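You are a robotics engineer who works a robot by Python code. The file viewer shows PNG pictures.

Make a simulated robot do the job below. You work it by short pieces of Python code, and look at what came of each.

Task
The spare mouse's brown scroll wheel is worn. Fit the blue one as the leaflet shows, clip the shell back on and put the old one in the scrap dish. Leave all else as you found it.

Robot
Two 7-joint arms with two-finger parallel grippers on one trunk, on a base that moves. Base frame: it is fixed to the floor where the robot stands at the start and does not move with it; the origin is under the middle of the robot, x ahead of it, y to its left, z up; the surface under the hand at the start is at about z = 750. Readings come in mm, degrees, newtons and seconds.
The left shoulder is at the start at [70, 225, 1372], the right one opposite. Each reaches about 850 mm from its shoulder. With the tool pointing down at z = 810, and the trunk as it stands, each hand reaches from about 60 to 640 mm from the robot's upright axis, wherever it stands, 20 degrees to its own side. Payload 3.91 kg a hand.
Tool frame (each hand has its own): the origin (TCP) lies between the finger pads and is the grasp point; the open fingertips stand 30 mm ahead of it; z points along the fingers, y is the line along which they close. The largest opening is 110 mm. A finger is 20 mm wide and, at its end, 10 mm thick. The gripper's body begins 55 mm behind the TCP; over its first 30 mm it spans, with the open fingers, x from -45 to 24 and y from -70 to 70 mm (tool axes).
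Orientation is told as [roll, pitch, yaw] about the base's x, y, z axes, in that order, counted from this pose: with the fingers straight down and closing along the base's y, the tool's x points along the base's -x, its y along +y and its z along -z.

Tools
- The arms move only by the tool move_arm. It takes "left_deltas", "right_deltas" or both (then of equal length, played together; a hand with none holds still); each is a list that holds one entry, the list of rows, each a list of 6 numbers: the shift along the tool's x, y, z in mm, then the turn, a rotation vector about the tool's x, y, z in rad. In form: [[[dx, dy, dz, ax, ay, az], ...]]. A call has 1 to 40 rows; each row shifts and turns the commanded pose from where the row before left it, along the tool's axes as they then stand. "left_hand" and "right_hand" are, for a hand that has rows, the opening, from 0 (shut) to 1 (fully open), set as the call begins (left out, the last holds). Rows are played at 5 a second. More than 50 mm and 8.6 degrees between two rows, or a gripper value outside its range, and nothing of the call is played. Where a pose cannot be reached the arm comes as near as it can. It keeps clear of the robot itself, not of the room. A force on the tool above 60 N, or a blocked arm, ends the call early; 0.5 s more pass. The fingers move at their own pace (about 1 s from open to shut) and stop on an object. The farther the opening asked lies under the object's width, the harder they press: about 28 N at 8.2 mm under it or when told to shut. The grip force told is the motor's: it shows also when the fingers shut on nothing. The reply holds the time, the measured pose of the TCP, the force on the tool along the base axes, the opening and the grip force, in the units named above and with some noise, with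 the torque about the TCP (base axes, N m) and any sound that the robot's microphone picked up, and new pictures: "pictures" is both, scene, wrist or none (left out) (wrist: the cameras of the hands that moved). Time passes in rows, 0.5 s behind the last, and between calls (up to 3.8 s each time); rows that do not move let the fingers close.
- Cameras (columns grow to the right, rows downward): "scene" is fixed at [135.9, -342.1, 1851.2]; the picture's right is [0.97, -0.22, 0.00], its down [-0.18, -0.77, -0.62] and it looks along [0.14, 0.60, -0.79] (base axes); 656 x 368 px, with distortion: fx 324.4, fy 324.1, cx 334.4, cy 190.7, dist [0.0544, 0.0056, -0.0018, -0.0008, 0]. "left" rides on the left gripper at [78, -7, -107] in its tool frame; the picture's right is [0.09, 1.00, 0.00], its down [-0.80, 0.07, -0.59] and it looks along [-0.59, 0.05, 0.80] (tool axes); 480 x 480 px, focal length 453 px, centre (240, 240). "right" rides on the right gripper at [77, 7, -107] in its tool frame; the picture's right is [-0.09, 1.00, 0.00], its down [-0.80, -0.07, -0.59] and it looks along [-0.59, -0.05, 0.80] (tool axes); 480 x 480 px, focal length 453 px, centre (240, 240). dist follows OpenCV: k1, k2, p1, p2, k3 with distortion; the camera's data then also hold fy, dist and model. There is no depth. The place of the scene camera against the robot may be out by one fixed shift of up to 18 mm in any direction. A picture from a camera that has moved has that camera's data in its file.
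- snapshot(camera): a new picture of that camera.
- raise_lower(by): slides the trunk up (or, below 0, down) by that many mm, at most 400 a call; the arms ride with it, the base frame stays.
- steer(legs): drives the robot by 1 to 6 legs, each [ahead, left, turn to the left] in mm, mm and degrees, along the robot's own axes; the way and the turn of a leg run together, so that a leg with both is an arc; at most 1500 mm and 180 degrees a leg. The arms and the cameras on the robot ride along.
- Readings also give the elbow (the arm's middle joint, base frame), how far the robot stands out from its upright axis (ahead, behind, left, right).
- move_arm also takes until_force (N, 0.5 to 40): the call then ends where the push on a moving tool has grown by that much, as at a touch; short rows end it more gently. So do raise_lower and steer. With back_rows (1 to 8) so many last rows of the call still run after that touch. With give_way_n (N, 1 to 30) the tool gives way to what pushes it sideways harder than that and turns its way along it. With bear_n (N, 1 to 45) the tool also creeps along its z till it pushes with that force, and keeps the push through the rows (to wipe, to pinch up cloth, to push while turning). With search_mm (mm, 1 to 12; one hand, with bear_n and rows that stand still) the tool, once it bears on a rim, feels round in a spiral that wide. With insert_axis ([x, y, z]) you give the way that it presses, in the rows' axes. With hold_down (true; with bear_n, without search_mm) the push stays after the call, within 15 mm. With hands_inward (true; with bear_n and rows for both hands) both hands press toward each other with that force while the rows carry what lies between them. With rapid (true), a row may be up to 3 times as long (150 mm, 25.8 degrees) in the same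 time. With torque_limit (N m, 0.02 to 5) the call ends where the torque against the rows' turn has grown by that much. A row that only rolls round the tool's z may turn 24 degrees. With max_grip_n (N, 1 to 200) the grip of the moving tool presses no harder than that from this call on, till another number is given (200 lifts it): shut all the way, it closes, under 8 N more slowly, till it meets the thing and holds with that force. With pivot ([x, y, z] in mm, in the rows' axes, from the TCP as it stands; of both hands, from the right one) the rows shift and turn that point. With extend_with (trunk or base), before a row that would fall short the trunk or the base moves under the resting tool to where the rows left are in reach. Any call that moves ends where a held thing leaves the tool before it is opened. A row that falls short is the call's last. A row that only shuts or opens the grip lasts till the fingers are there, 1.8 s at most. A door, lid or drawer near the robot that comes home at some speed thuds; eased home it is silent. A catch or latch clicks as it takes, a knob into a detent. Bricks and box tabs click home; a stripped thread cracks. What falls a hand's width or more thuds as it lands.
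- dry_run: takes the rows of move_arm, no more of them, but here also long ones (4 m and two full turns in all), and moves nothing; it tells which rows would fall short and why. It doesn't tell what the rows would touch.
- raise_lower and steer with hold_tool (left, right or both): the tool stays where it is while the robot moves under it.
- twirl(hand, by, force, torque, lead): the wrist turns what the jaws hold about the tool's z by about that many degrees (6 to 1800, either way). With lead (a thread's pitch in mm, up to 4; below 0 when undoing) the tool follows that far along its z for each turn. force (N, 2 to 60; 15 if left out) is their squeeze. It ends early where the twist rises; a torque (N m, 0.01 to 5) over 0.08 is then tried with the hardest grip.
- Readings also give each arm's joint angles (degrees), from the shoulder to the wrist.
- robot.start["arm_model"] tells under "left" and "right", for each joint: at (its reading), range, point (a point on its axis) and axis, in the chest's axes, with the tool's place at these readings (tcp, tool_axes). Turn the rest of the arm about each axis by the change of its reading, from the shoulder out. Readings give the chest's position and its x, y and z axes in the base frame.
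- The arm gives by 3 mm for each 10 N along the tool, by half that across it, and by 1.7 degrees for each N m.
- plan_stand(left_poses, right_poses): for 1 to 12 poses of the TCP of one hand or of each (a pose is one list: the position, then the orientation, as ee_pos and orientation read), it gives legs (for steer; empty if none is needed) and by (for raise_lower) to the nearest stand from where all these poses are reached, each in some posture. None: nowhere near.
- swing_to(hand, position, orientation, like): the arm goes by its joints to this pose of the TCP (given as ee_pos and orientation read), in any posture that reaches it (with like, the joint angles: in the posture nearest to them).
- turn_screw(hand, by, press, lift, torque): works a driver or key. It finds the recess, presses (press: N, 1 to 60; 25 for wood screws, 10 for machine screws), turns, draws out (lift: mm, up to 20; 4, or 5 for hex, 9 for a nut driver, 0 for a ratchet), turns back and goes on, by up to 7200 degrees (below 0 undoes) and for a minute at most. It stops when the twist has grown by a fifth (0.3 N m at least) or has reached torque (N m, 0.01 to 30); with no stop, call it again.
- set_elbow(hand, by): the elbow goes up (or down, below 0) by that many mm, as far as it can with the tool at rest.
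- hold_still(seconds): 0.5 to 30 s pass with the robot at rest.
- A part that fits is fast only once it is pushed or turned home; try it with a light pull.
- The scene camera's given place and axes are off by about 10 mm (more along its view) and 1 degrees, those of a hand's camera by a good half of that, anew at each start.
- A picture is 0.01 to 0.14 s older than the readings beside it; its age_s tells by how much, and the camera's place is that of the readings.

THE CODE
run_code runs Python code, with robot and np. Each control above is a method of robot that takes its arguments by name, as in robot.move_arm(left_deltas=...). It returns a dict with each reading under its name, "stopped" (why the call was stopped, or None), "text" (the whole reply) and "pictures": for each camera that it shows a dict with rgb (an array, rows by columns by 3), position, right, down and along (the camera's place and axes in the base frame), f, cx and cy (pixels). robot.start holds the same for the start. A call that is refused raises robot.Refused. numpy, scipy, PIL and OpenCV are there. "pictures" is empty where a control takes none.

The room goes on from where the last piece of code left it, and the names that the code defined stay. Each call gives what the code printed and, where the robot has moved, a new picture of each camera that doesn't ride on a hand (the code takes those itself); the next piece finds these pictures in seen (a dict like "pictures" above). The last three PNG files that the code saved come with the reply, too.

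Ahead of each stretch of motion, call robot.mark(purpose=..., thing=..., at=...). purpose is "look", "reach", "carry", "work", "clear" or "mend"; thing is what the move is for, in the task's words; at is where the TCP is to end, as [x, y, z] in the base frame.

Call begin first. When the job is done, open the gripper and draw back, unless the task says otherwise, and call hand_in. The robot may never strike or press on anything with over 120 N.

Request:
begin()

```text
The code runs in /workdir/runs/start0.
time: 0.0
left_ee_pos: [382.1, 450.2, 956.8]
left_orientation: [0.1, 0.2, 0.0]
left_wrist_force: [0.0, 1.0, 0.7]
left_wrist_torque: [-0.03, -0.02, -0.01]
left_grip_width: 109.9
left_finger_force: 0.2
left_joint angles: [0.9, 1.7, 34.5, 103.5, 3.6, -105.1, -38.0]
left_elbow: [91.7, 246.2, 1073.5]
right_ee_pos: [375.3, 15.5, 917.5]
right_orientation: [-0.2, 0.2, 0.0]
right_wrist_force: [-0.6, 0.5, -0.6]
right_wrist_torque: [0.01, -0.04, 0.02]
right_grip_width: 110.0
right_finger_force: 0.0
right_joint angles: [1.4, -0.5, -39.3, 97.5, 3.1, -98.8, 36.3]
right_elbow: [93.3, -211.3, 1070.7]
trunk travel left (down, up): [-867.0, 73.0]
robot x, y, heading: [2.5, -2.7, 0.1]
stands out: [434.0, 265.0, 519.0, 289.0]
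chest position: [3.3, 0.9, 1372.4]
chest axes: [[1.0, 0.0, -0.0026], [0.0, 1.0, -0.0014], [0.0026, 0.0014, 1.0]]
at 0 s; pictures: scene
```

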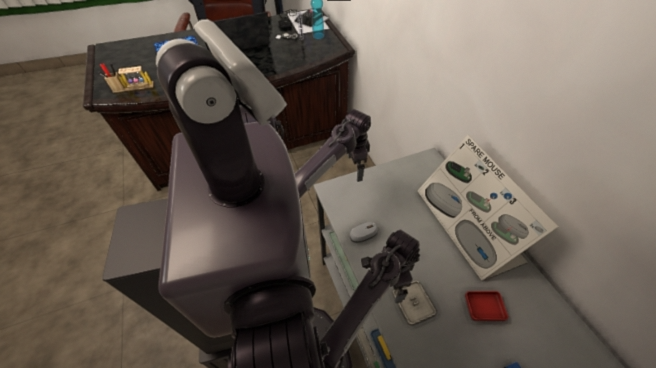

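```python
from PIL import Image
import cv2, json
print(robot.start.keys())
def save(p,name,scale=1,crop=None):
    im=Image.fromarray(p['rgb'].astype('uint8'))
    if crop: im=im.crop(crop)
    if scale!=1: im=im.resize((int(im.width*scale),int(im.height*scale)),Image.LANCZOS)
    im.save(name)
S=robot.snapshot(camera='scene'); print(S.keys())
L=robot.snapshot(camera='left'); R=robot.snapshot(camera='right')
s0=S['pictures']['scene']; l0=L['pictures']['left']; r0=R['pictures']['right']
for p in (s0,l0,r0): print({k:v for k,v in p.items() if k!='rgb'})
save(s0,'s.png',4,(310,120,620,368)); save(l0,'l.png',2); save(r0,'r.png',2)
print(robot.start['arm_model'])
```

```text
dict_keys(['stopped', 'text', 'time', 'left_ee_pos', 'left_orientation', 'left_wrist_force', 'left_wrist_torque', 'left_grip_width', 'left_finger_force', 'left_joint angles', 'left_elbow', 'right_ee_pos', 'right_orientation', 'right_wrist_force', 'right_wrist_torque', 'right_grip_width', 'right_finger_force', 'right_joint angles', 'right_elbow', 'trunk travel left (down, up)', 'robot x, y, heading', 'stands out', 'chest position', 'chest axes', 'pictures', 'arm_model'])
dict_keys(['stopped', 'text', 'taken', 'pictures'])
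{'position': array([ 135.9, -342.1, 1851.2]), 'right': array([ 0.9746, -0.2241,  0.    ]), 'down': array([-0.1761, -0.7658, -0.6186]), 'along': array([ 0.1386,  0.6028, -0.7857]), 'f': 324.4, 'cx': 334.4, 'cy': 190.7, 'fy': 324.1, 'dist': array([ 0.0544,  0.0056, -0.0018, -0.0008,  0.    ]), 'model': 'radial', 'age_s': 0.094}
{'position': array([ 306.2,  442.3, 1062.9]), 'right': array([-8.780e-02,  9.961e-01,  9.000e-04]), 'down': array([0.8011, 0.07  , 0.5945]), 'along': array([ 0.5921,  0.0529, -0.8042]), 'f': 452.9, 'cx': 240.0, 'cy': 240.0, 'age_s': 0.112}
{'position': array([ 298.1,   20.7, 1024.5]), 'right': array([ 0.0885,  0.9961, -0.001 ]), 'down': array([ 0.8018, -0.0707,  0.5934]), 'along': array([ 0.5909, -0.0533, -0.805 ]), 'f': 452.9, 'cx': 240.0, 'cy': 240.0, 'age_s': 0.116}
{'left': {'at': [0.88, 1.7, 34.51, 103.5, 3.56, -105.13, -37.97], 'range': [[-66.0, 170.0], [-23.0, 147.0], [-147.0, 147.0], [2.0, 144.0], [-84.0, 84.0], [-115.0, 115.0], [-172.0, 172.0]], 'point': [[66.5, 153.1, 0.6], [66.5, 223.1, 0.7], [68.1, 225.9, -89.3], [88.3, 243.8, -298.5], [319.6, 401.9, -242.3], [376.6, 446.4, -222.4], [376.8, 446.5, -277.4]], 'axis': [[0.0, -1.0, -0.0014], [0.9998, 0.0, 0.018], [-0.0179, -0.031, 0.9994], [0.5668, -0.8237, -0.0154], [-0.2097, -0.1623, 0.9642], [0.6153, -0.7883, 0.0011], [-0.0041, -0.0018, 1.0]], 'slides': [False, False, False, False, False, False, False], 'tcp': [377.3, 446.7, -412.4], 'tool_axes': [[-1.0, 0.0, -0.0041], [0.0, 1.0, 0.0018], [0.0041, 0.0018, -1.0]]}, 'right': {'at': [1.37, -0.46, -39.32, 97.53, 3.06, -98.81, 36.29], 'range': [[-66.0, 170.0], [-23.0, 147.0], [-147.0, 147.0], [2.0, 144.0], [-84.0, 84.0], [-115.0, 115.0], [-172.0, 172.0]], 'point': [[66.5, -156.9, 0.2], [66.5, -226.9, 0.1], [68.8, -226.0, -89.9], [89.9, -211.4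, -299.3], [309.9, -30.9, -274.3], [369.6, 13.0, -262.5], [369.8, 13.1, -317.5]], 'axis': [[0.0, -1.0, -0.0014], [-0.9997, 0.0, -0.0264], [0.0264, 0.0095, -0.9996], [0.6336, -0.7736, 0.0094], [0.1275, 0.0924, -0.9875], [0.5919, -0.806, 0.001], [0.0041, 0.0017, -1.0]], 'slides': [False, False, False, False, False, False, False], 'tcp': [370.4, 13.3, -452.5], 'tool_axes': [[-1.0, 0.0, -0.0041], [0.0, 1.0, 0.0017], [0.0041, 0.0017, -1.0]]}}
at 0 s; pictures: s.png, l.png, r.png
```

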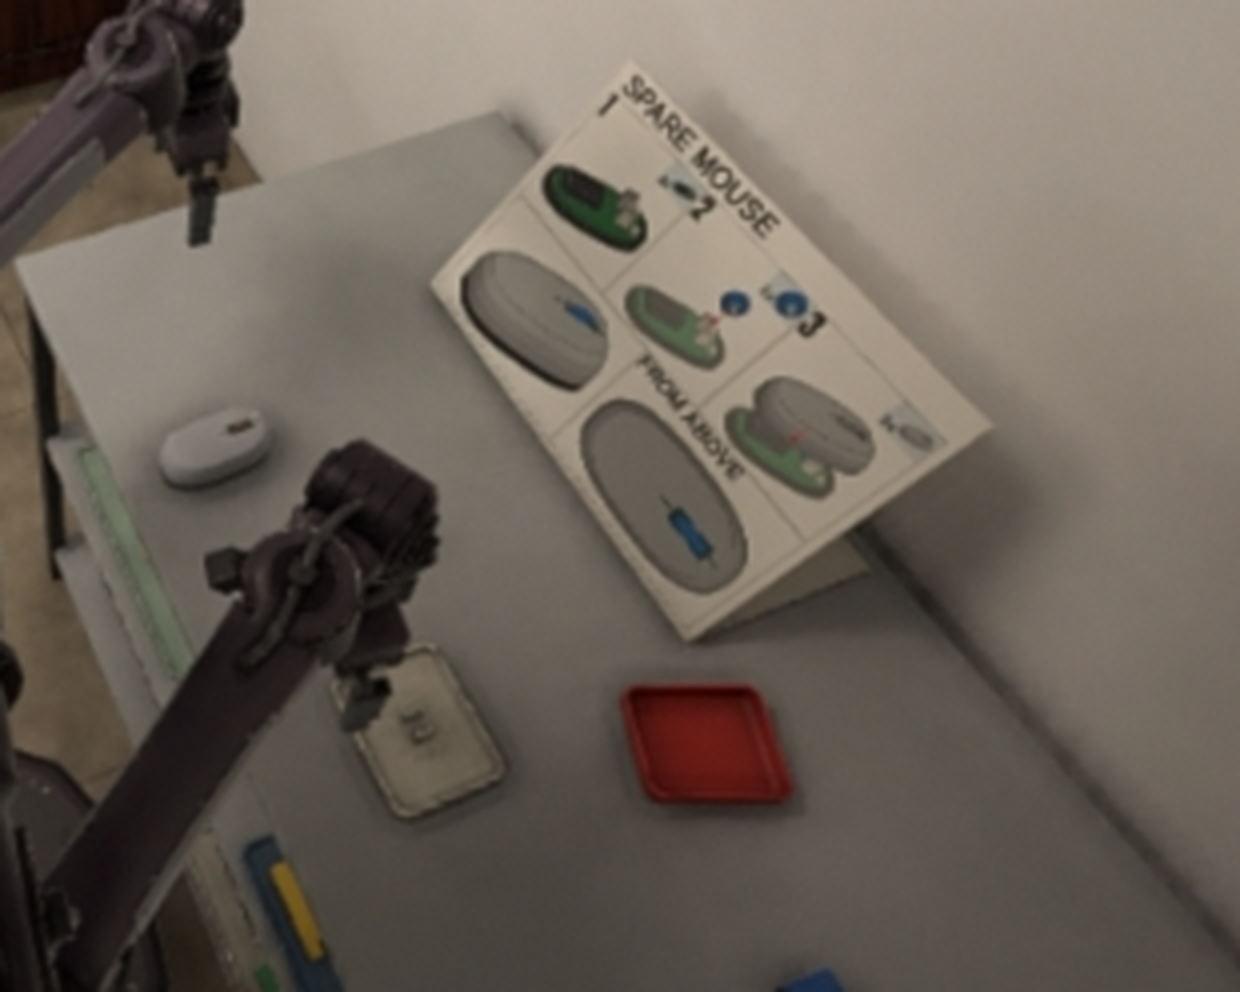

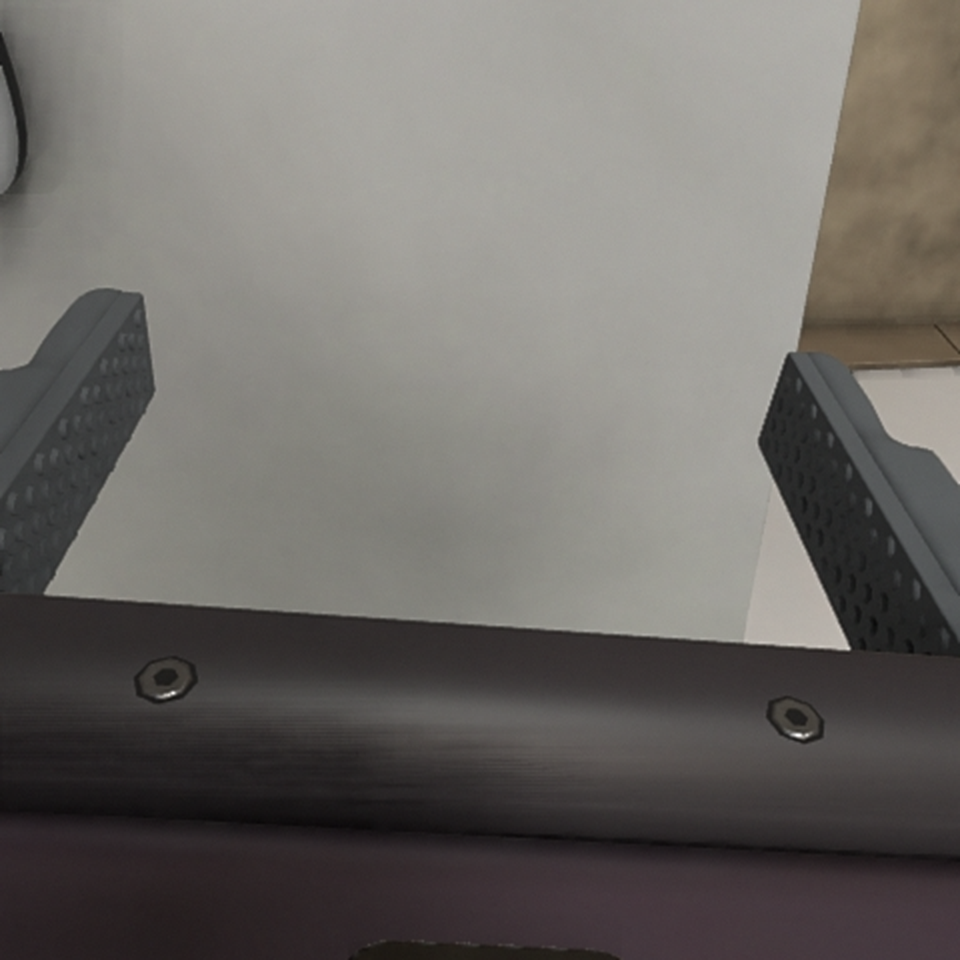

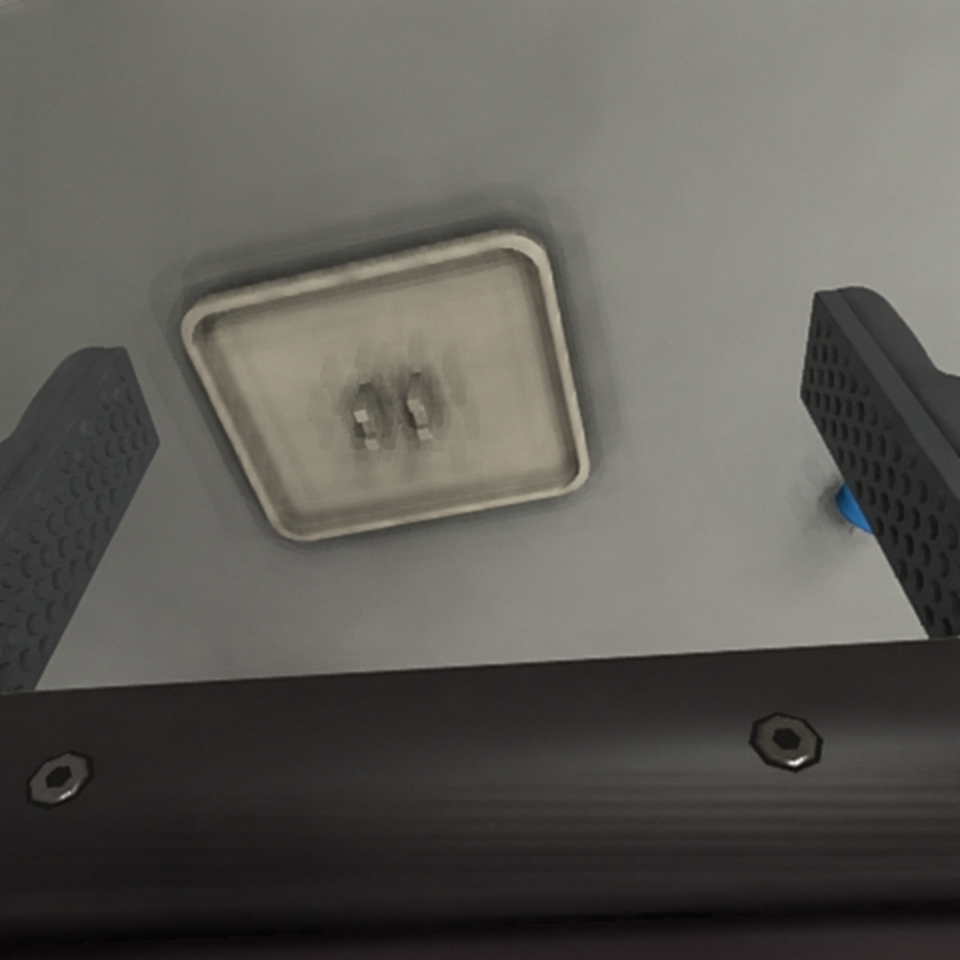

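```python
from scipy.spatial.transform import Rotation as Rot
def avg(cam,n=8):
    ps=[robot.snapshot(camera=cam)['pictures'][cam] for _ in range(n)]
    p=dict(ps[-1]); p['rgb']=np.mean([q['rgb'].astype(float) for q in ps],0)
    for k in ('position','right','down','along'): p[k]=np.mean([q[k] for q in ps],0)
    return p
def ray(p,u,v):
    if 'dist' in p:
        K=np.array([[p['f'],0,p['cx']],[0,p['fy'],p['cy']],[0,0,1]])
        x,y=cv2.undistortPoints(np.array([[[u,v]]],float),K,np.array(p['dist']))[0,0]
    else: x,y=(u-p['cx'])/p['f'],(v-p['cy'])/p['f']
    d=p['along']+x*p['right']+y*p['down']; return d/np.linalg.norm(d)
def onz(p,u,v,z):
    d=ray(p,u,v); return p['position']+d*(z-p['position'][2])/d[2]
def proj(p,P):
    P=np.asarray(P,float); q=P-p['position']
    x=q@p['right']/(q@p['along']); y=q@p['down']/(q@p['along'])
    if 'dist' in p:
        k1,k2,p1,p2,k3=p['dist']; r2=x*x+y*y; f=1+k1*r2+k2*r2*r2+k3*r2**3
        x,y=x*f+2*p1*x*y+p2*(r2+2*x*x), y*f+p1*(r2+2*y*y)+2*p2*x*y
        return np.stack([p['cx']+p['f']*x,p['cy']+p['fy']*y],-1)
    return np.stack([p['cx']+p['f']*x,p['cy']+p['f']*y],-1)
sA=avg('scene',24)
src=np.float32([[310+632/4,120+62/4],[310+994/4,120+426/4],[310+692/4,120+641/4],[310+430/4,120+287/4]])-0.5
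dst=np.float32([[0,0],[1400,0],[1400,1000],[0,1000]])
H=cv2.getPerspectiveTransform(src,dst)
w=cv2.warpPerspective(np.clip(sA['rgb']*1.35,0,255).astype('uint8'),H,(1400,1000),flags=cv2.INTER_LANCZOS4)
Image.fromarray(w).save('leaf.png')
q=dict(sA); q['rgb']=np.clip(sA['rgb']*1.3,0,255)
save(q,'s.png',10,(335,205,455,335))
save(q,'s2.png',2)
for n,(u,v) in dict(mouse=(310+215/4,120+450/4),mwheel=(310+240/4,120+427/4),tray=(310+418/4,120+728/4),dish=(310+707/4,120+745/4),leafBL=(310+430/4,120+287/4),leafBR=(310+692/4,120+641/4),tabc=(310+15/4,120+262/4)).items():
    print(n,onz(sA,u,v,750),onz(sA,u,v,775))
print(onz(r0,390/2,410/2,760),onz(r0,870/2,510/2,755),onz(l0,0,60,755))
```

```text
mouse [395.50460803 273.49669652 750.        ] [389.61093277 259.52110861 775.        ]
mwheel [427.03922566 293.33680768 750.        ] [420.42963554 278.91079952 775.        ]
tray [486.60412952 -25.22470008 750.        ] [478.64226679 -32.41856359 775.        ]
dish [714.63313984 -89.21683671 750.        ] [701.49444706 -94.95791833 775.        ]
leafBL [676.78522518 416.94213212 750.        ] [664.50577492 399.70997329 775.        ]
leafBR [748.52416663  -4.75402884 750.        ] [734.61606259 -12.41262789 775.        ]
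tabc [248.62223521 551.220843   750.        ] [246.06315794 530.94022089 775.        ]
[459.81220618 -24.94262472 760.        ] [522.93906205 148.71033607 755.        ] [400.92220703 293.58683462 755.        ]
at 0 s; pictures: leaf.png, s.png, s2.png
```

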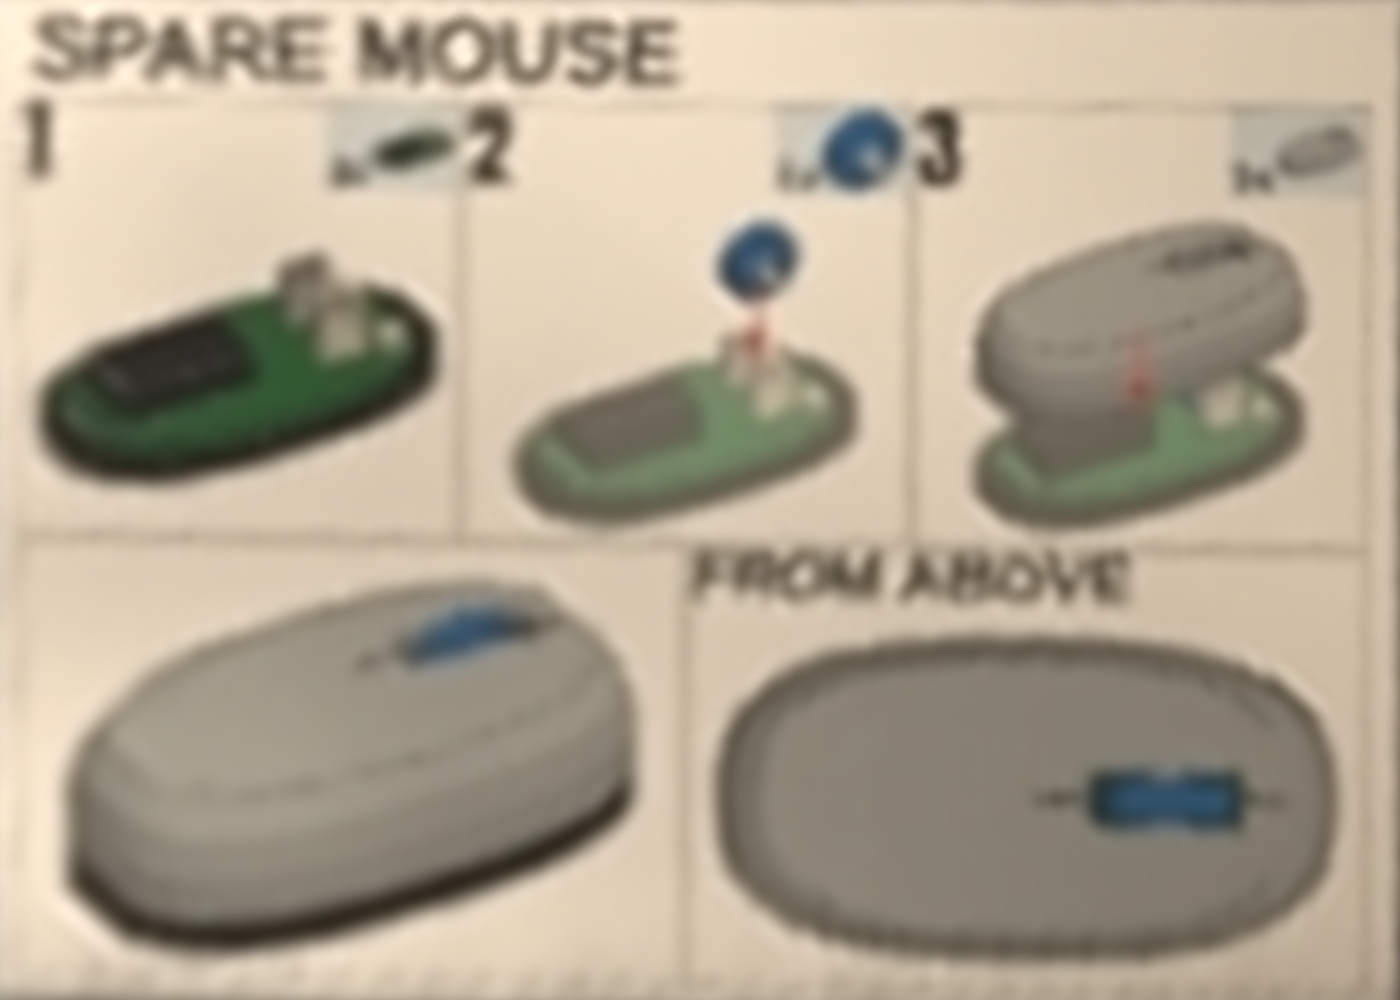

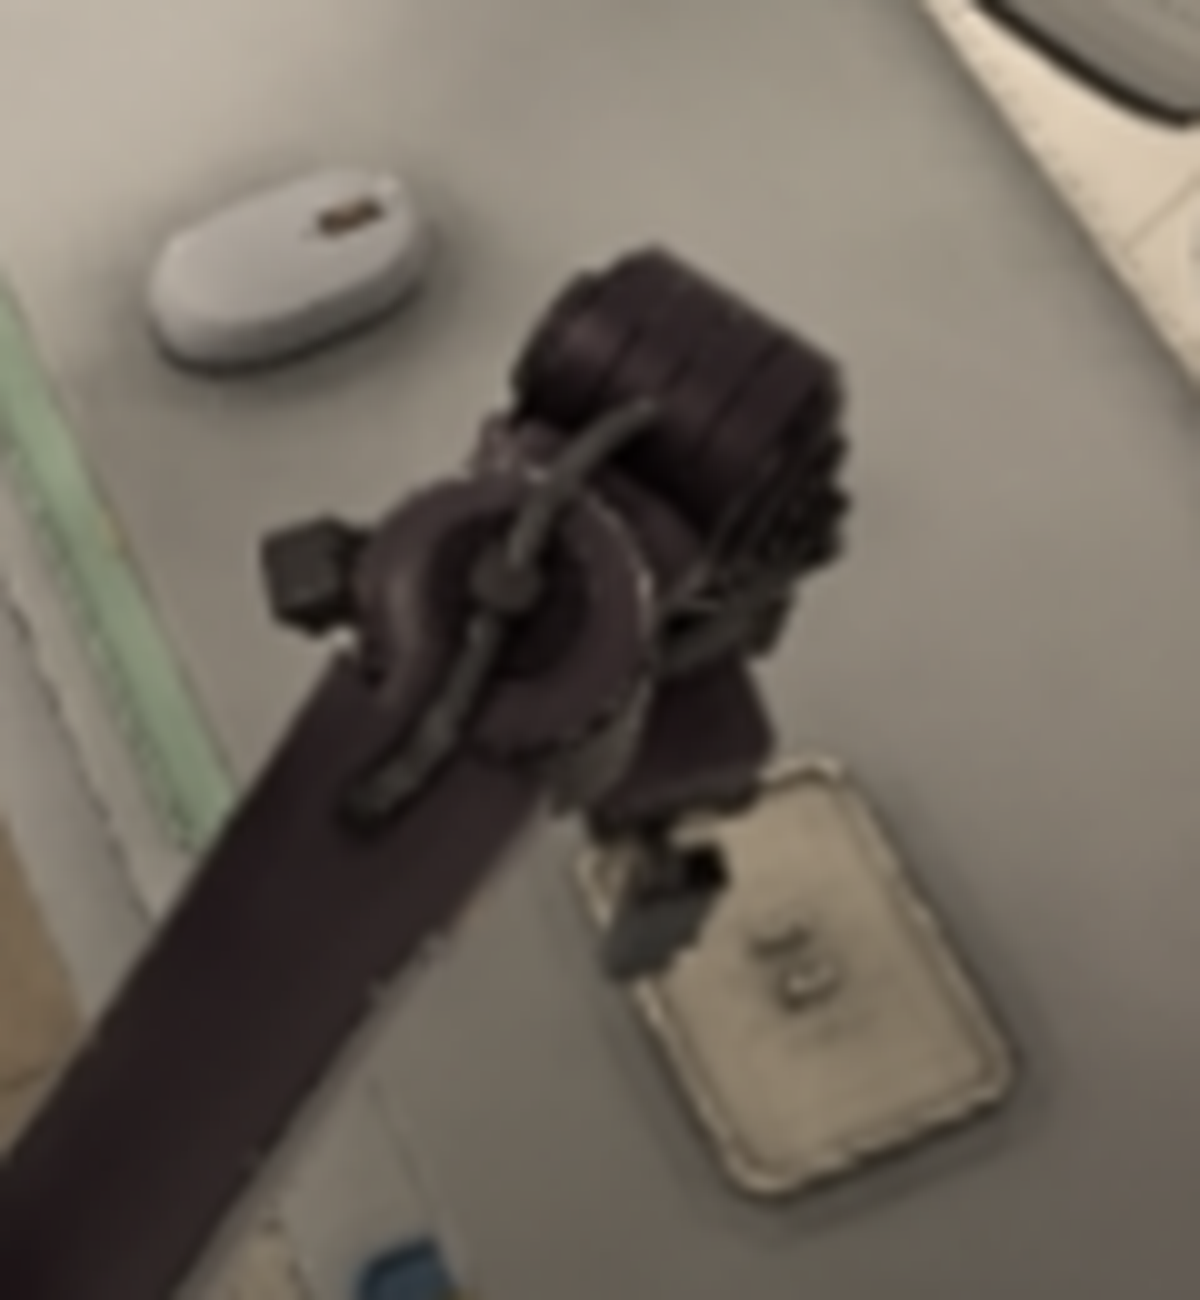

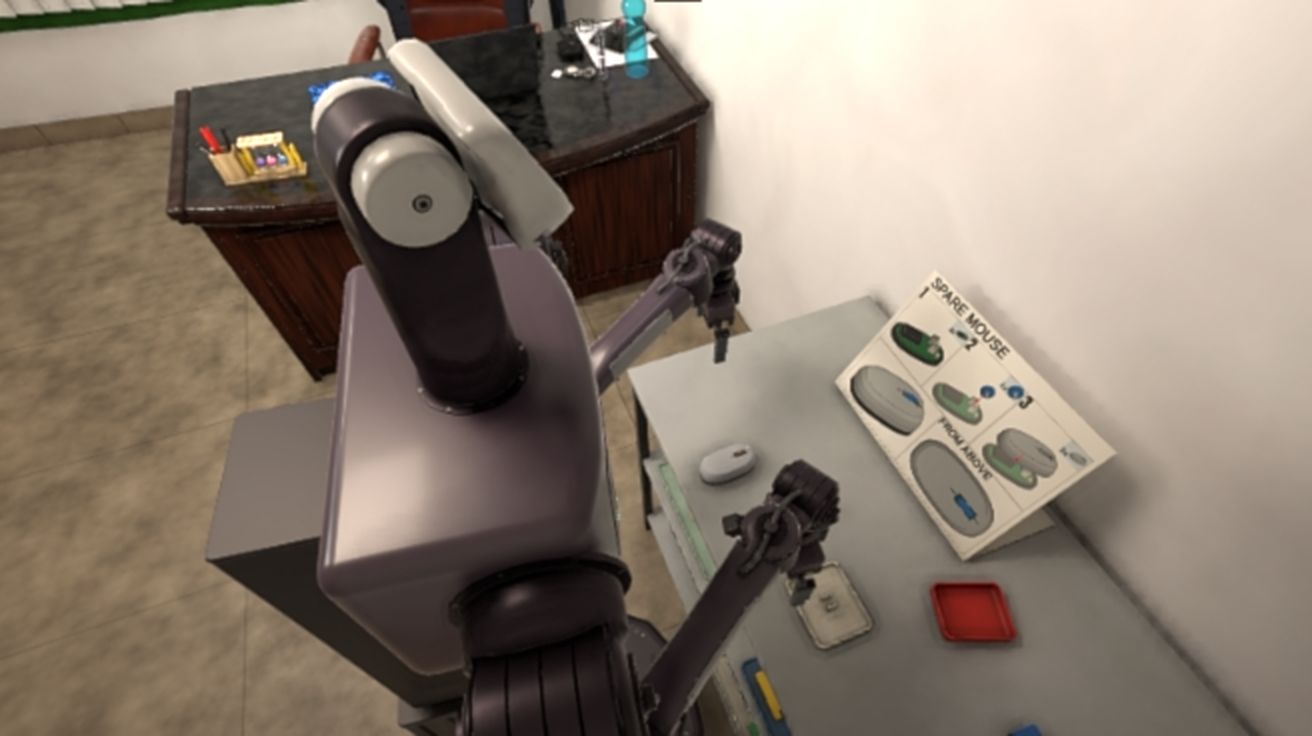

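```python
R0=np.diag([-1.,1,-1])
def Rof(o): return Rot.from_euler('xyz',o,degrees=True).as_matrix()@R0
def oof(Rm): return Rot.from_matrix(Rm@R0.T).as_euler('xyz',degrees=True)
st=dict(robot.start)
def pose(h): return np.array(st[h+'_ee_pos'],float),Rof(st[h+'_orientation'])
def upd(r,show=True):
    for k,v in r.items():
        if k not in('pictures','text'): st[k]=v
    if show: print(r['text'])
    return r
from scipy.spatial.transform import Slerp
from scipy.interpolate import PchipInterpolator
def path(start,ways,n=None,vmax=40,wmax=7,ease=True):
    # smooth path through the way points -> list of (p,R)
    P=[start[0]]+[np.array(w[0],float) for w in ways]
    Rs=[start[1]]+[(Rof(w[1]) if np.shape(w[1])==(3,) else np.array(w[1])) for w in ways]
    d=[0]
    for i in range(1,len(P)):
        a=np.degrees(Rot.from_matrix(Rs[i-1].T@Rs[i]).magnitude())
        d.append(d[-1]+max(np.linalg.norm(P[i]-P[i-1])/vmax,a/wmax,1e-3))
    d=np.array(d); f=PchipInterpolator(d,np.array(P)); sl=Slerp(d,Rot.from_matrix(np.array(Rs)))
    if n is None: n=int(np.ceil(d[-1]*(1.25 if ease else 1)+(1 if ease else 0)))
    t=np.arange(1,n+1)/n
    if ease:
        a=0.2; v=1/(1-a)
        t=np.where(t<a,v*t*t/(2*a),np.where(t>1-a,1-v*(1-t)**2/(2*a),v*(t-a/2)))
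    t=np.clip(t*d[-1],0,d[-1])
    return [(f(x),sl(x).as_matrix()) for x in t]
def rows(start,ps):
    out=[];p,Rm=start
    for q,Q in ps:
        out.append([float(x) for x in list(Rm.T@(q-p))+list(Rot.from_matrix(Rm.T@Q).as_rotvec())]); p,Rm=q,Q
    return out
cmd={h:pose(h) for h in('left','right')}
def plan(left=None,right=None,n=None,**k):
    W={h:w for h,w in(('left',left),('right',right)) if w is not None}
    if n is None: n=max(len(path(cmd[h],w,**k)) for h,w in W.items())
    return {h:path(cmd[h],w,n=n,**k) for h,w in W.items()}
def dry(left=None,right=None,n=None,**k):
    pl=plan(left,right,n,**k)
    r=robot.dry_run(**{h+'_deltas':[rows(cmd[h],p)] for h,p in pl.items()}); print(r['text']); return r
def go(left=None,right=None,n=None,vmax=40,wmax=7,ease=True,show=True,**kw):
    pl=plan(left,right,n,vmax=vmax,wmax=wmax,ease=ease)
    r=robot.move_arm(**{h+'_deltas':[rows(cmd[h],p)] for h,p in pl.items()},**kw); upd(r,show)
    for h,p in pl.items():
        cmd[h]=p[-1] if not r['stopped'] else pose(h)
    return r
def sync(*hs):
    for h in hs or('left','right'): cmd[h]=pose(h)
for uv in [(314,186),(330,225),(350,270),(372,315),(390,350),(435,148),(530,255),(620,362),(376,330),(390,366),(510,364)]:
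    print(uv,onz(sA,*uv,750).round())
q=dict(sA); q['rgb']=np.clip(sA['rgb']*1.6,0,255)
save(q,'s.png',6,(280,170,460,368))
lA=avg('left',6); rA=avg('right',6)
save(rA,'r.png',8,(380,200,480,300))
```

```text
(314, 186) [249. 548. 750.]
(330, 225) [274. 337. 750.]
(350, 270) [303. 134. 750.]
(372, 315) [334. -35. 750.]
(390, 350) [ 357. -147.  750.]
(435, 148) [858. 648. 750.]
(530, 255) [963.  48. 750.]
(620, 362) [1004. -312.  750.]
(376, 330) [333. -82. 750.]
(390, 366) [ 343. -188.  750.]
(510, 364) [ 693. -257.  750.]
at 0 s; pictures: s.png, r.png
```

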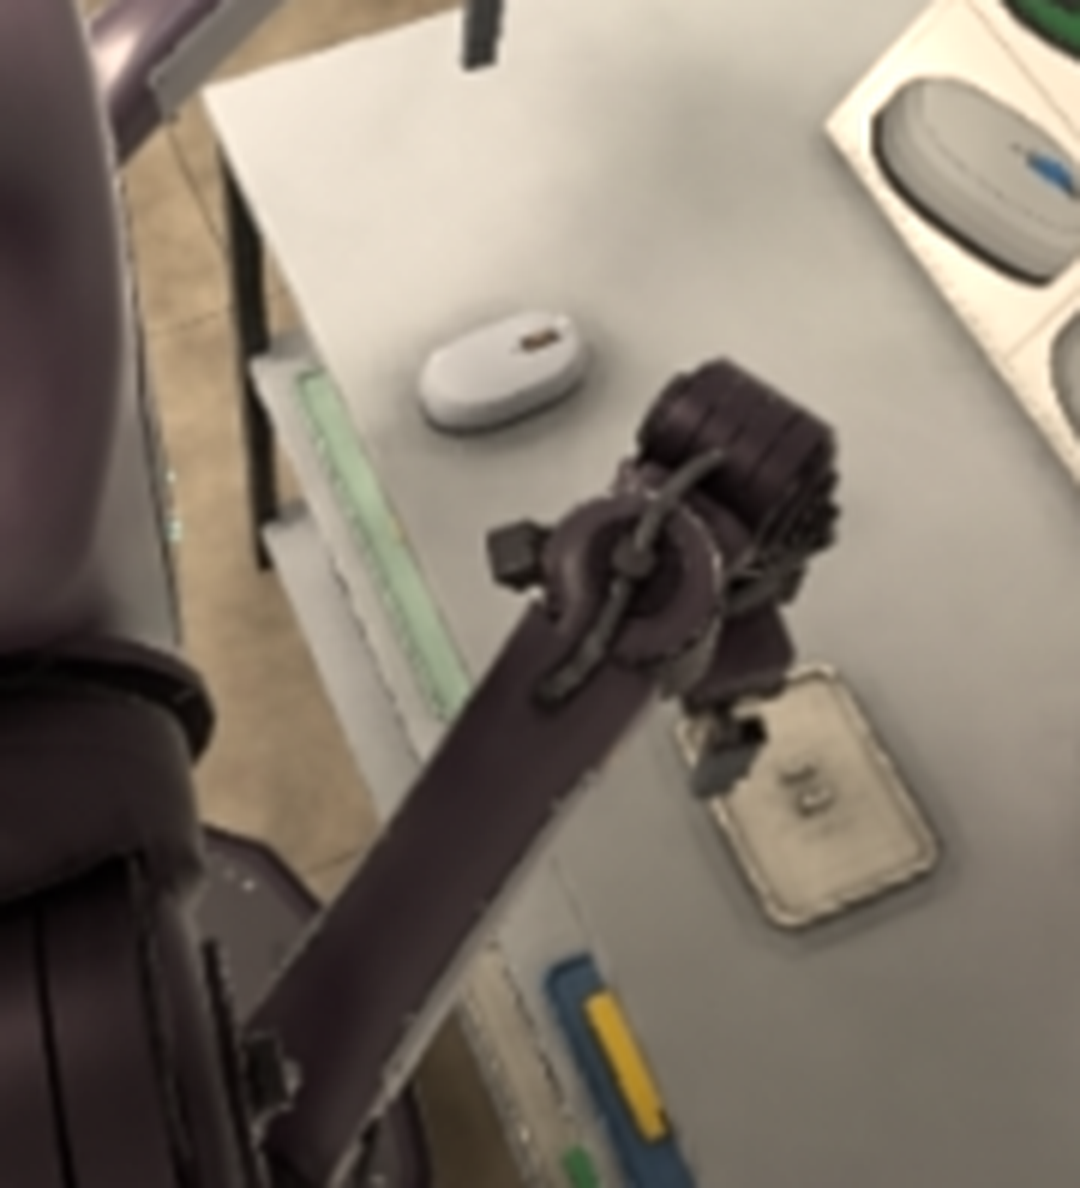

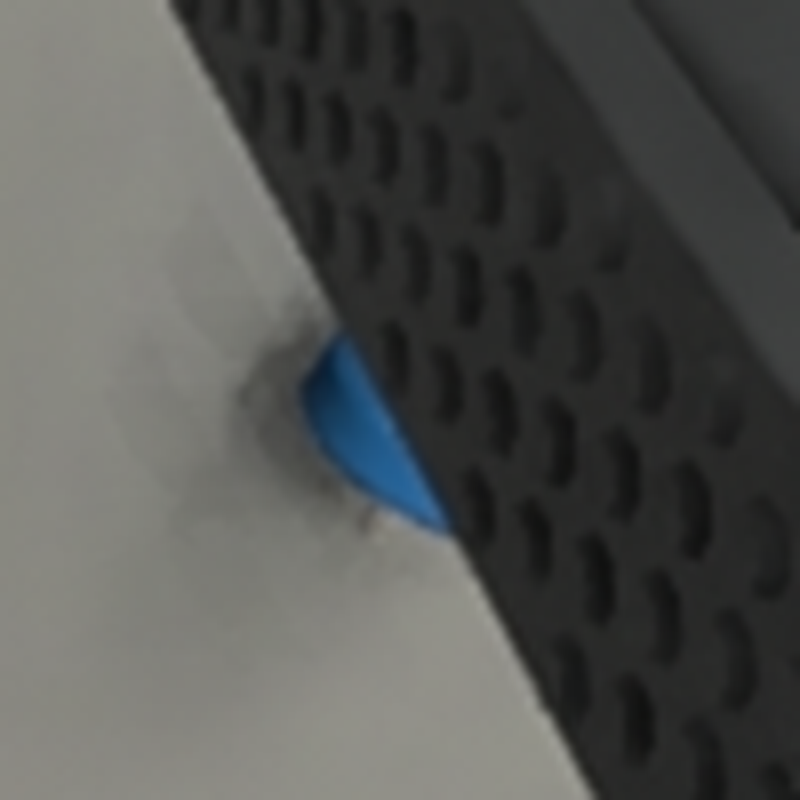

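```python
robot.mark(purpose='reach',thing="the mouse's shell",at=[365,262,865])
r=go(left=[([365,262,865],[0,0,12])],left_hand=1.0)
l1=avg('left',6); save(l1,'l.png',2.5)
```

```text
time: 2.9
left_ee_pos: [364.2, 260.7, 867.4]
left_orientation: [0.0, -0.1, 11.7]
left_wrist_force: [-1.4, 0.5, -0.3]
left_wrist_torque: [-0.01, 0.0, -0.01]
left_grip_width: 109.9
left_finger_force: 0.1
left_joint angles: [-15.4, 0.0, 0.1, 105.4, 26.7, -89.7, -15.1]
left_elbow: [8.7, 226.3, 1077.7]
right_ee_pos: [375.0, 15.5, 917.9]
right_orientation: [-0.2, 0.2, 0.0]
right_wrist_force: [0.1, 0.2, -0.4]
right_wrist_torque: [-0.01, 0.02, -0.02]
right_grip_width: 110.0
right_finger_force: 0.2
right_joint angles: [1.5, -0.5, -39.4, 97.5, 3.1, -99.0, 36.4]
right_elbow: [91.9, -208.7, 1074.5]
left joints allow a turn about the tool's z of: [240.0, -230.0]
trunk travel left (down, up): [-867.0, 73.0]
robot x, y, heading: [2.5, -2.7, 0.1]
stands out: [427.0, 265.0, 331.0, 289.0]
chest position: [3.1, 1.1, 1372.0]
chest axes: [[1.0, 0.0, -0.0023], [0.0, 1.0, -0.0008], [0.0023, 0.0008, 1.0]]
at 3 s; pictures: scene, l.png
```

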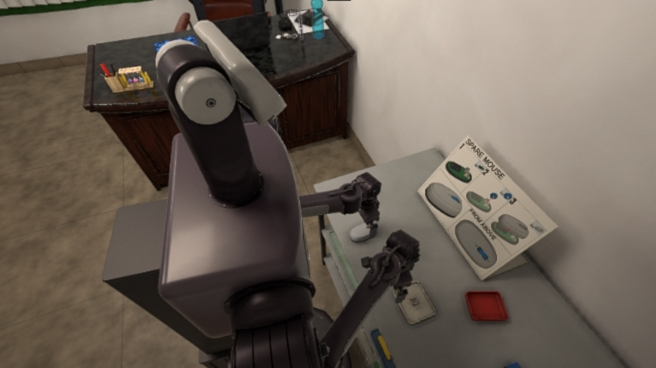

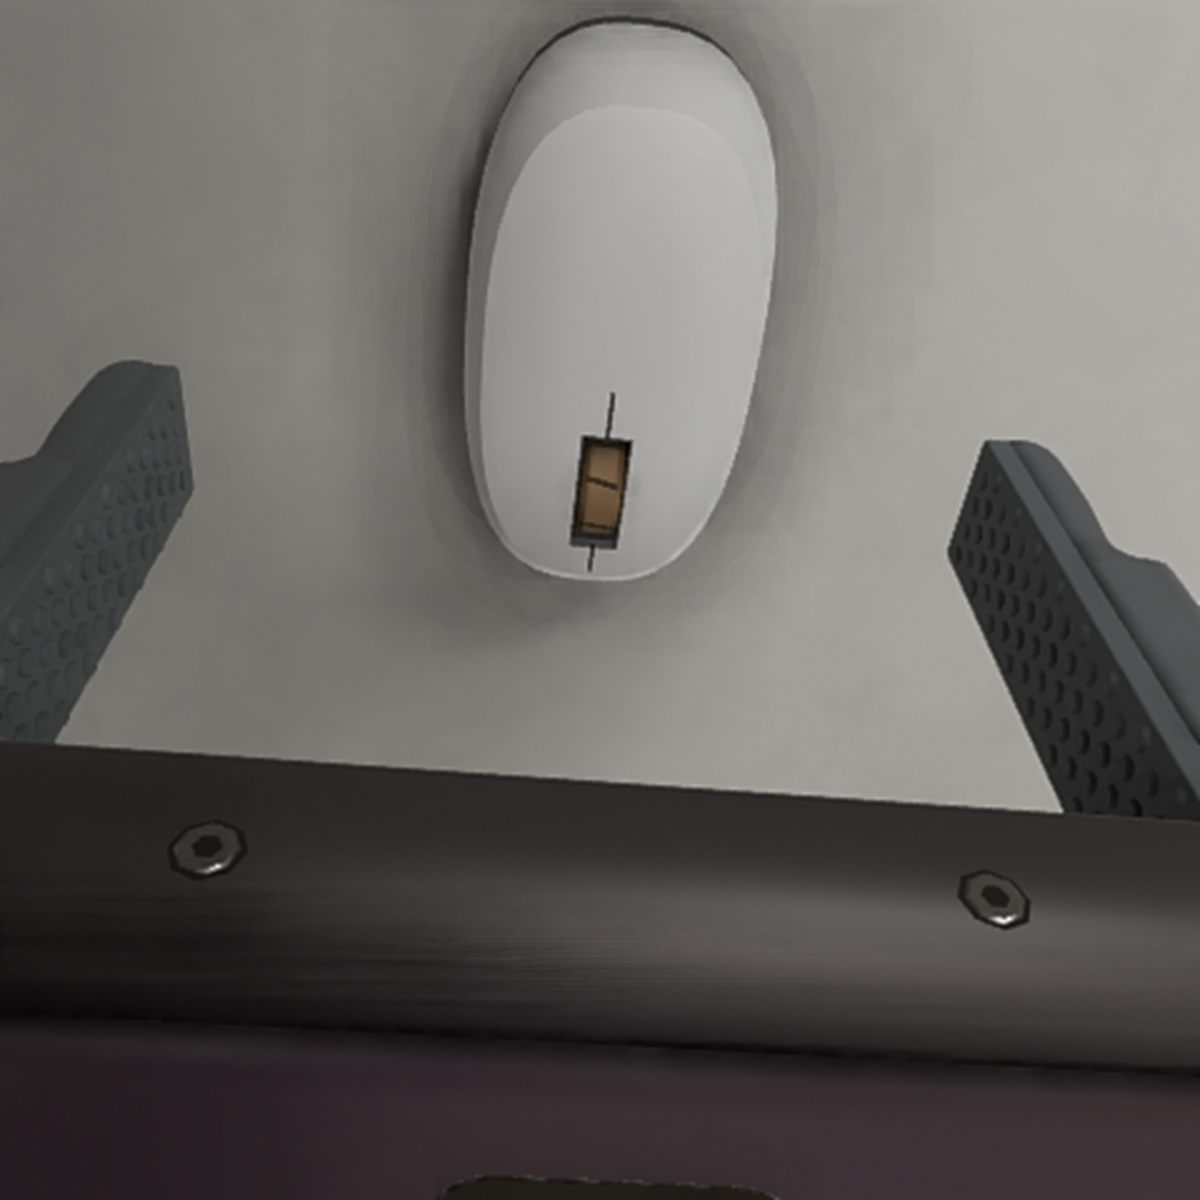

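```python
def tool2base(h,pt,ps=None):
    p,Rm=ps or pose(h); return p+np.asarray(pt,float)@Rm.T
def zoom(p,name,crop,s,pts=None,gain=1,grid=None):
    im=Image.fromarray(np.clip(p['rgb']*gain,0,255).astype('uint8')).crop(crop)
    im=np.array(im.resize((im.width*s,im.height*s),Image.BICUBIC))
    if pts is not None:
        for u,v in np.reshape(pts,(-1,2)):
            cv2.circle(im,(int(round((u+.5-crop[0])*s)),int(round((v+.5-crop[1])*s))),2,(255,0,0),-1)
    if grid:
        for u in range(-(-crop[0]//grid)*grid,crop[2],grid):
            x=int((u+.5-crop[0])*s); cv2.line(im,(x,0),(x,10),(255,255,0),1); cv2.putText(im,str(u),(x+2,22),0,.4,(255,255,0),1)
        for v in range(-(-crop[1]//grid)*grid,crop[3],grid):
            y=int((v+.5-crop[1])*s); cv2.line(im,(0,y),(10,y),(255,255,0),1); cv2.putText(im,str(v),(12,y+4),0,.4,(255,255,0),1)
    if name: Image.fromarray(im).save(name)
    return im
def ortho(p,z,x0,x1,y0,y1,s=6,gain=1,g=10):
    # picture: up = +x, left = +y
    X=x1-(np.arange(int((x1-x0)*s))+.5)/s; Y=y1-(np.arange(int((y1-y0)*s))+.5)/s
    XX,YY=np.meshgrid(X,Y,indexing='ij'); uv=proj(p,np.stack([XX,YY,np.full_like(XX,z)],-1)).astype('float32')
    im=cv2.remap(np.clip(p['rgb']*gain,0,255).astype('uint8'),uv[...,0],uv[...,1],cv2.INTER_CUBIC)
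    ov=im.copy()
    for x in range(int(np.ceil(x0/g))*g,int(x1),g):
        cv2.line(ov,(0,int((x1-x)*s)),(im.shape[1],int((x1-x)*s)),(255,255,0),1)
    for y in range(int(np.ceil(y0/g))*g,int(y1),g):
        cv2.line(ov,(int((y1-y)*s),0),(int((y1-y)*s),im.shape[0]),(255,255,0),1)
    im=cv2.addWeighted(im,.8,ov,.2,0)
    for x in range(int(np.ceil(x0/g))*g,int(x1),g): cv2.putText(im,str(x),(0,int((x1-x)*s)),0,.4,(255,0,0),1)
    for y in range(int(np.ceil(y0/g))*g,int(y1),g): cv2.putText(im,str(y),(int((y1-y)*s),12),0,.4,(255,0,0),1)
    return im
def show(name,*ims):
    h=max(i.shape[0] for i in ims)
    Image.fromarray(np.hstack([np.pad(i,((0,h-i.shape[0]),(0,4),(0,0))) for i in ims])).save(name)
tips=np.array([[sx*10,sy*55,30] for sx in(1,-1) for sy in(-1,1)])
print(proj(l1,tool2base('left',tips))); print(proj(rA,tool2base('right',tips)))
show('a.png',zoom(l1,None,(20,120,110,240),7,proj(l1,tool2base('left',tips)),1.5,10),zoom(l1,None,(360,150,450,270),7,proj(l1,tool2base('left',tips)),1.5,10))
show('b.png',ortho(l1,752,320,460,210,310,5),ortho(lA,752,320,460,210,310,5),ortho(l1,785,320,460,210,310,5))
zoom(lA,'c.png',(0,0,60,120),8,gain=1.3,grid=10);
```

```text
[[ 74.98858234 148.14170678]
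 [406.39947772 174.81200234]
 [ 82.23054282 200.71275321]
 [389.4852526  223.53682409]]
[[ 79.52753065 171.37162785]
 [411.25006626 144.09584837]
 [ 96.000455   220.40953383]
 [403.49242589 196.88896178]]
at 3 s; pictures: a.png, b.png, c.png
```

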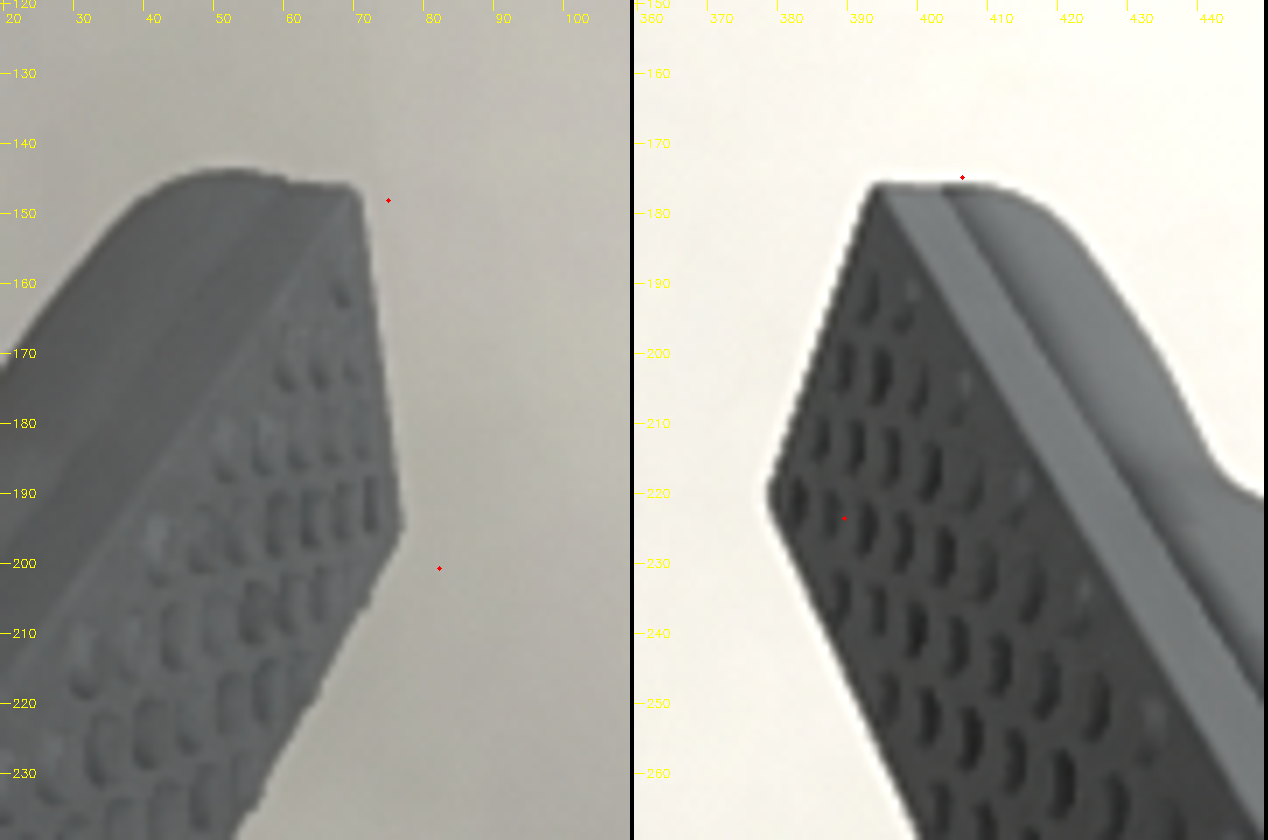

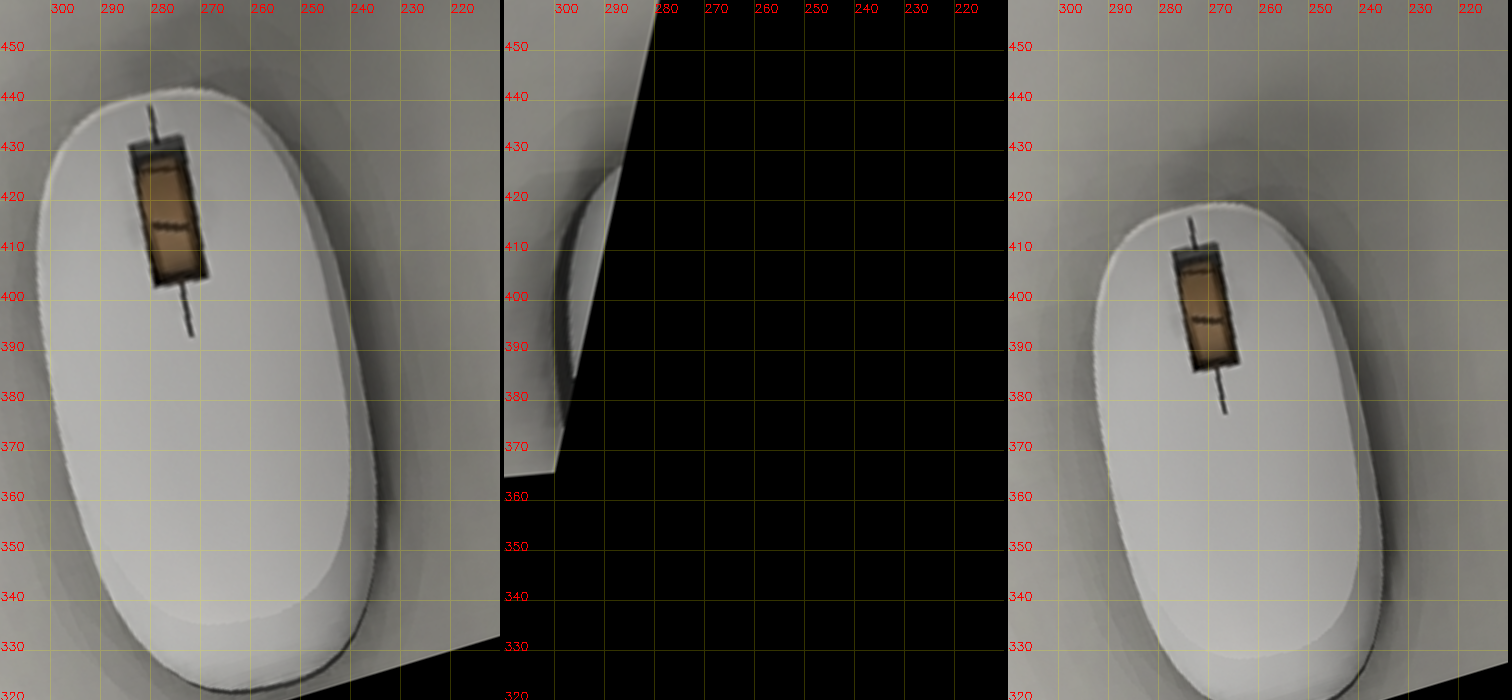

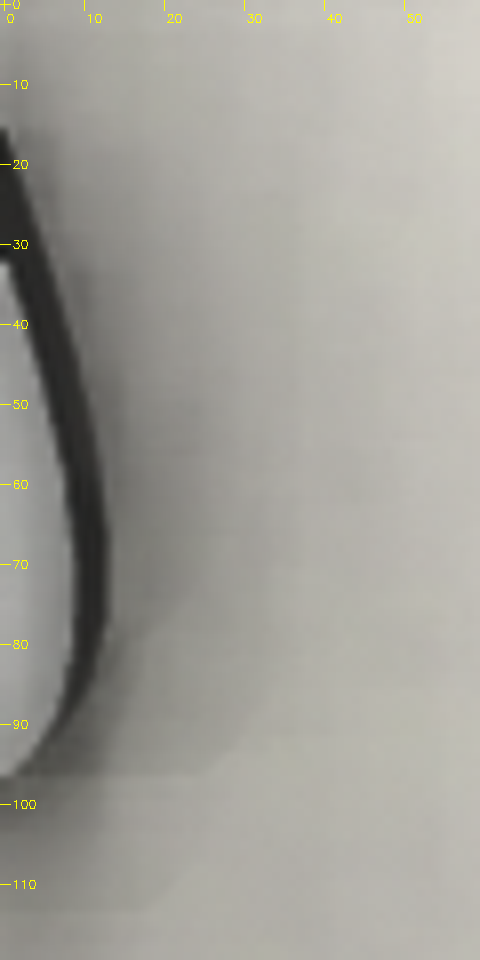

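```python
show('a.png',zoom(rA,None,(0,150,100,360),5,proj(rA,tool2base('right',tips)),1.8,10),zoom(rA,None,(380,125,480,335),5,proj(rA,tool2base('right',tips)),1.8,10))
show('b.png',zoom(l1,None,(0,120,100,370),5,None,1.5,10),zoom(l1,None,(370,140,480,390),5,None,1.5,10))
show('c.png',zoom(l1,None,(60,320,110,365),7,None,2,10),zoom(l1,None,(375,340,425,385),7,None,2,10),zoom(rA,None,(5,365,55,410),7,None,2,10),zoom(rA,None,(368,348,418,393),7,None,2,10))
for h,p in (('left',l1),('right',rA)):
    P,Rm=pose(h); print(Rm.T@(p['position']-P),Rm.T@p['right'],Rm.T@p['down'],Rm.T@p['along'])
```

```text
[  78.00268228   -7.70476662 -105.63630119] [ 0.08937373  0.996019   -0.00195599] [-0.79996863  0.07065567 -0.5958047 ] [-0.59325661  0.05474851  0.80323665]
[  77.27163494    4.82880415 -106.34842305] [-0.08850295  0.99609634 -0.00278597] [-0.79972376 -0.07278068 -0.59594477] [-0.59370637 -0.05049692  0.80311363]
at 3 s; pictures: a.png, b.png, c.png
```

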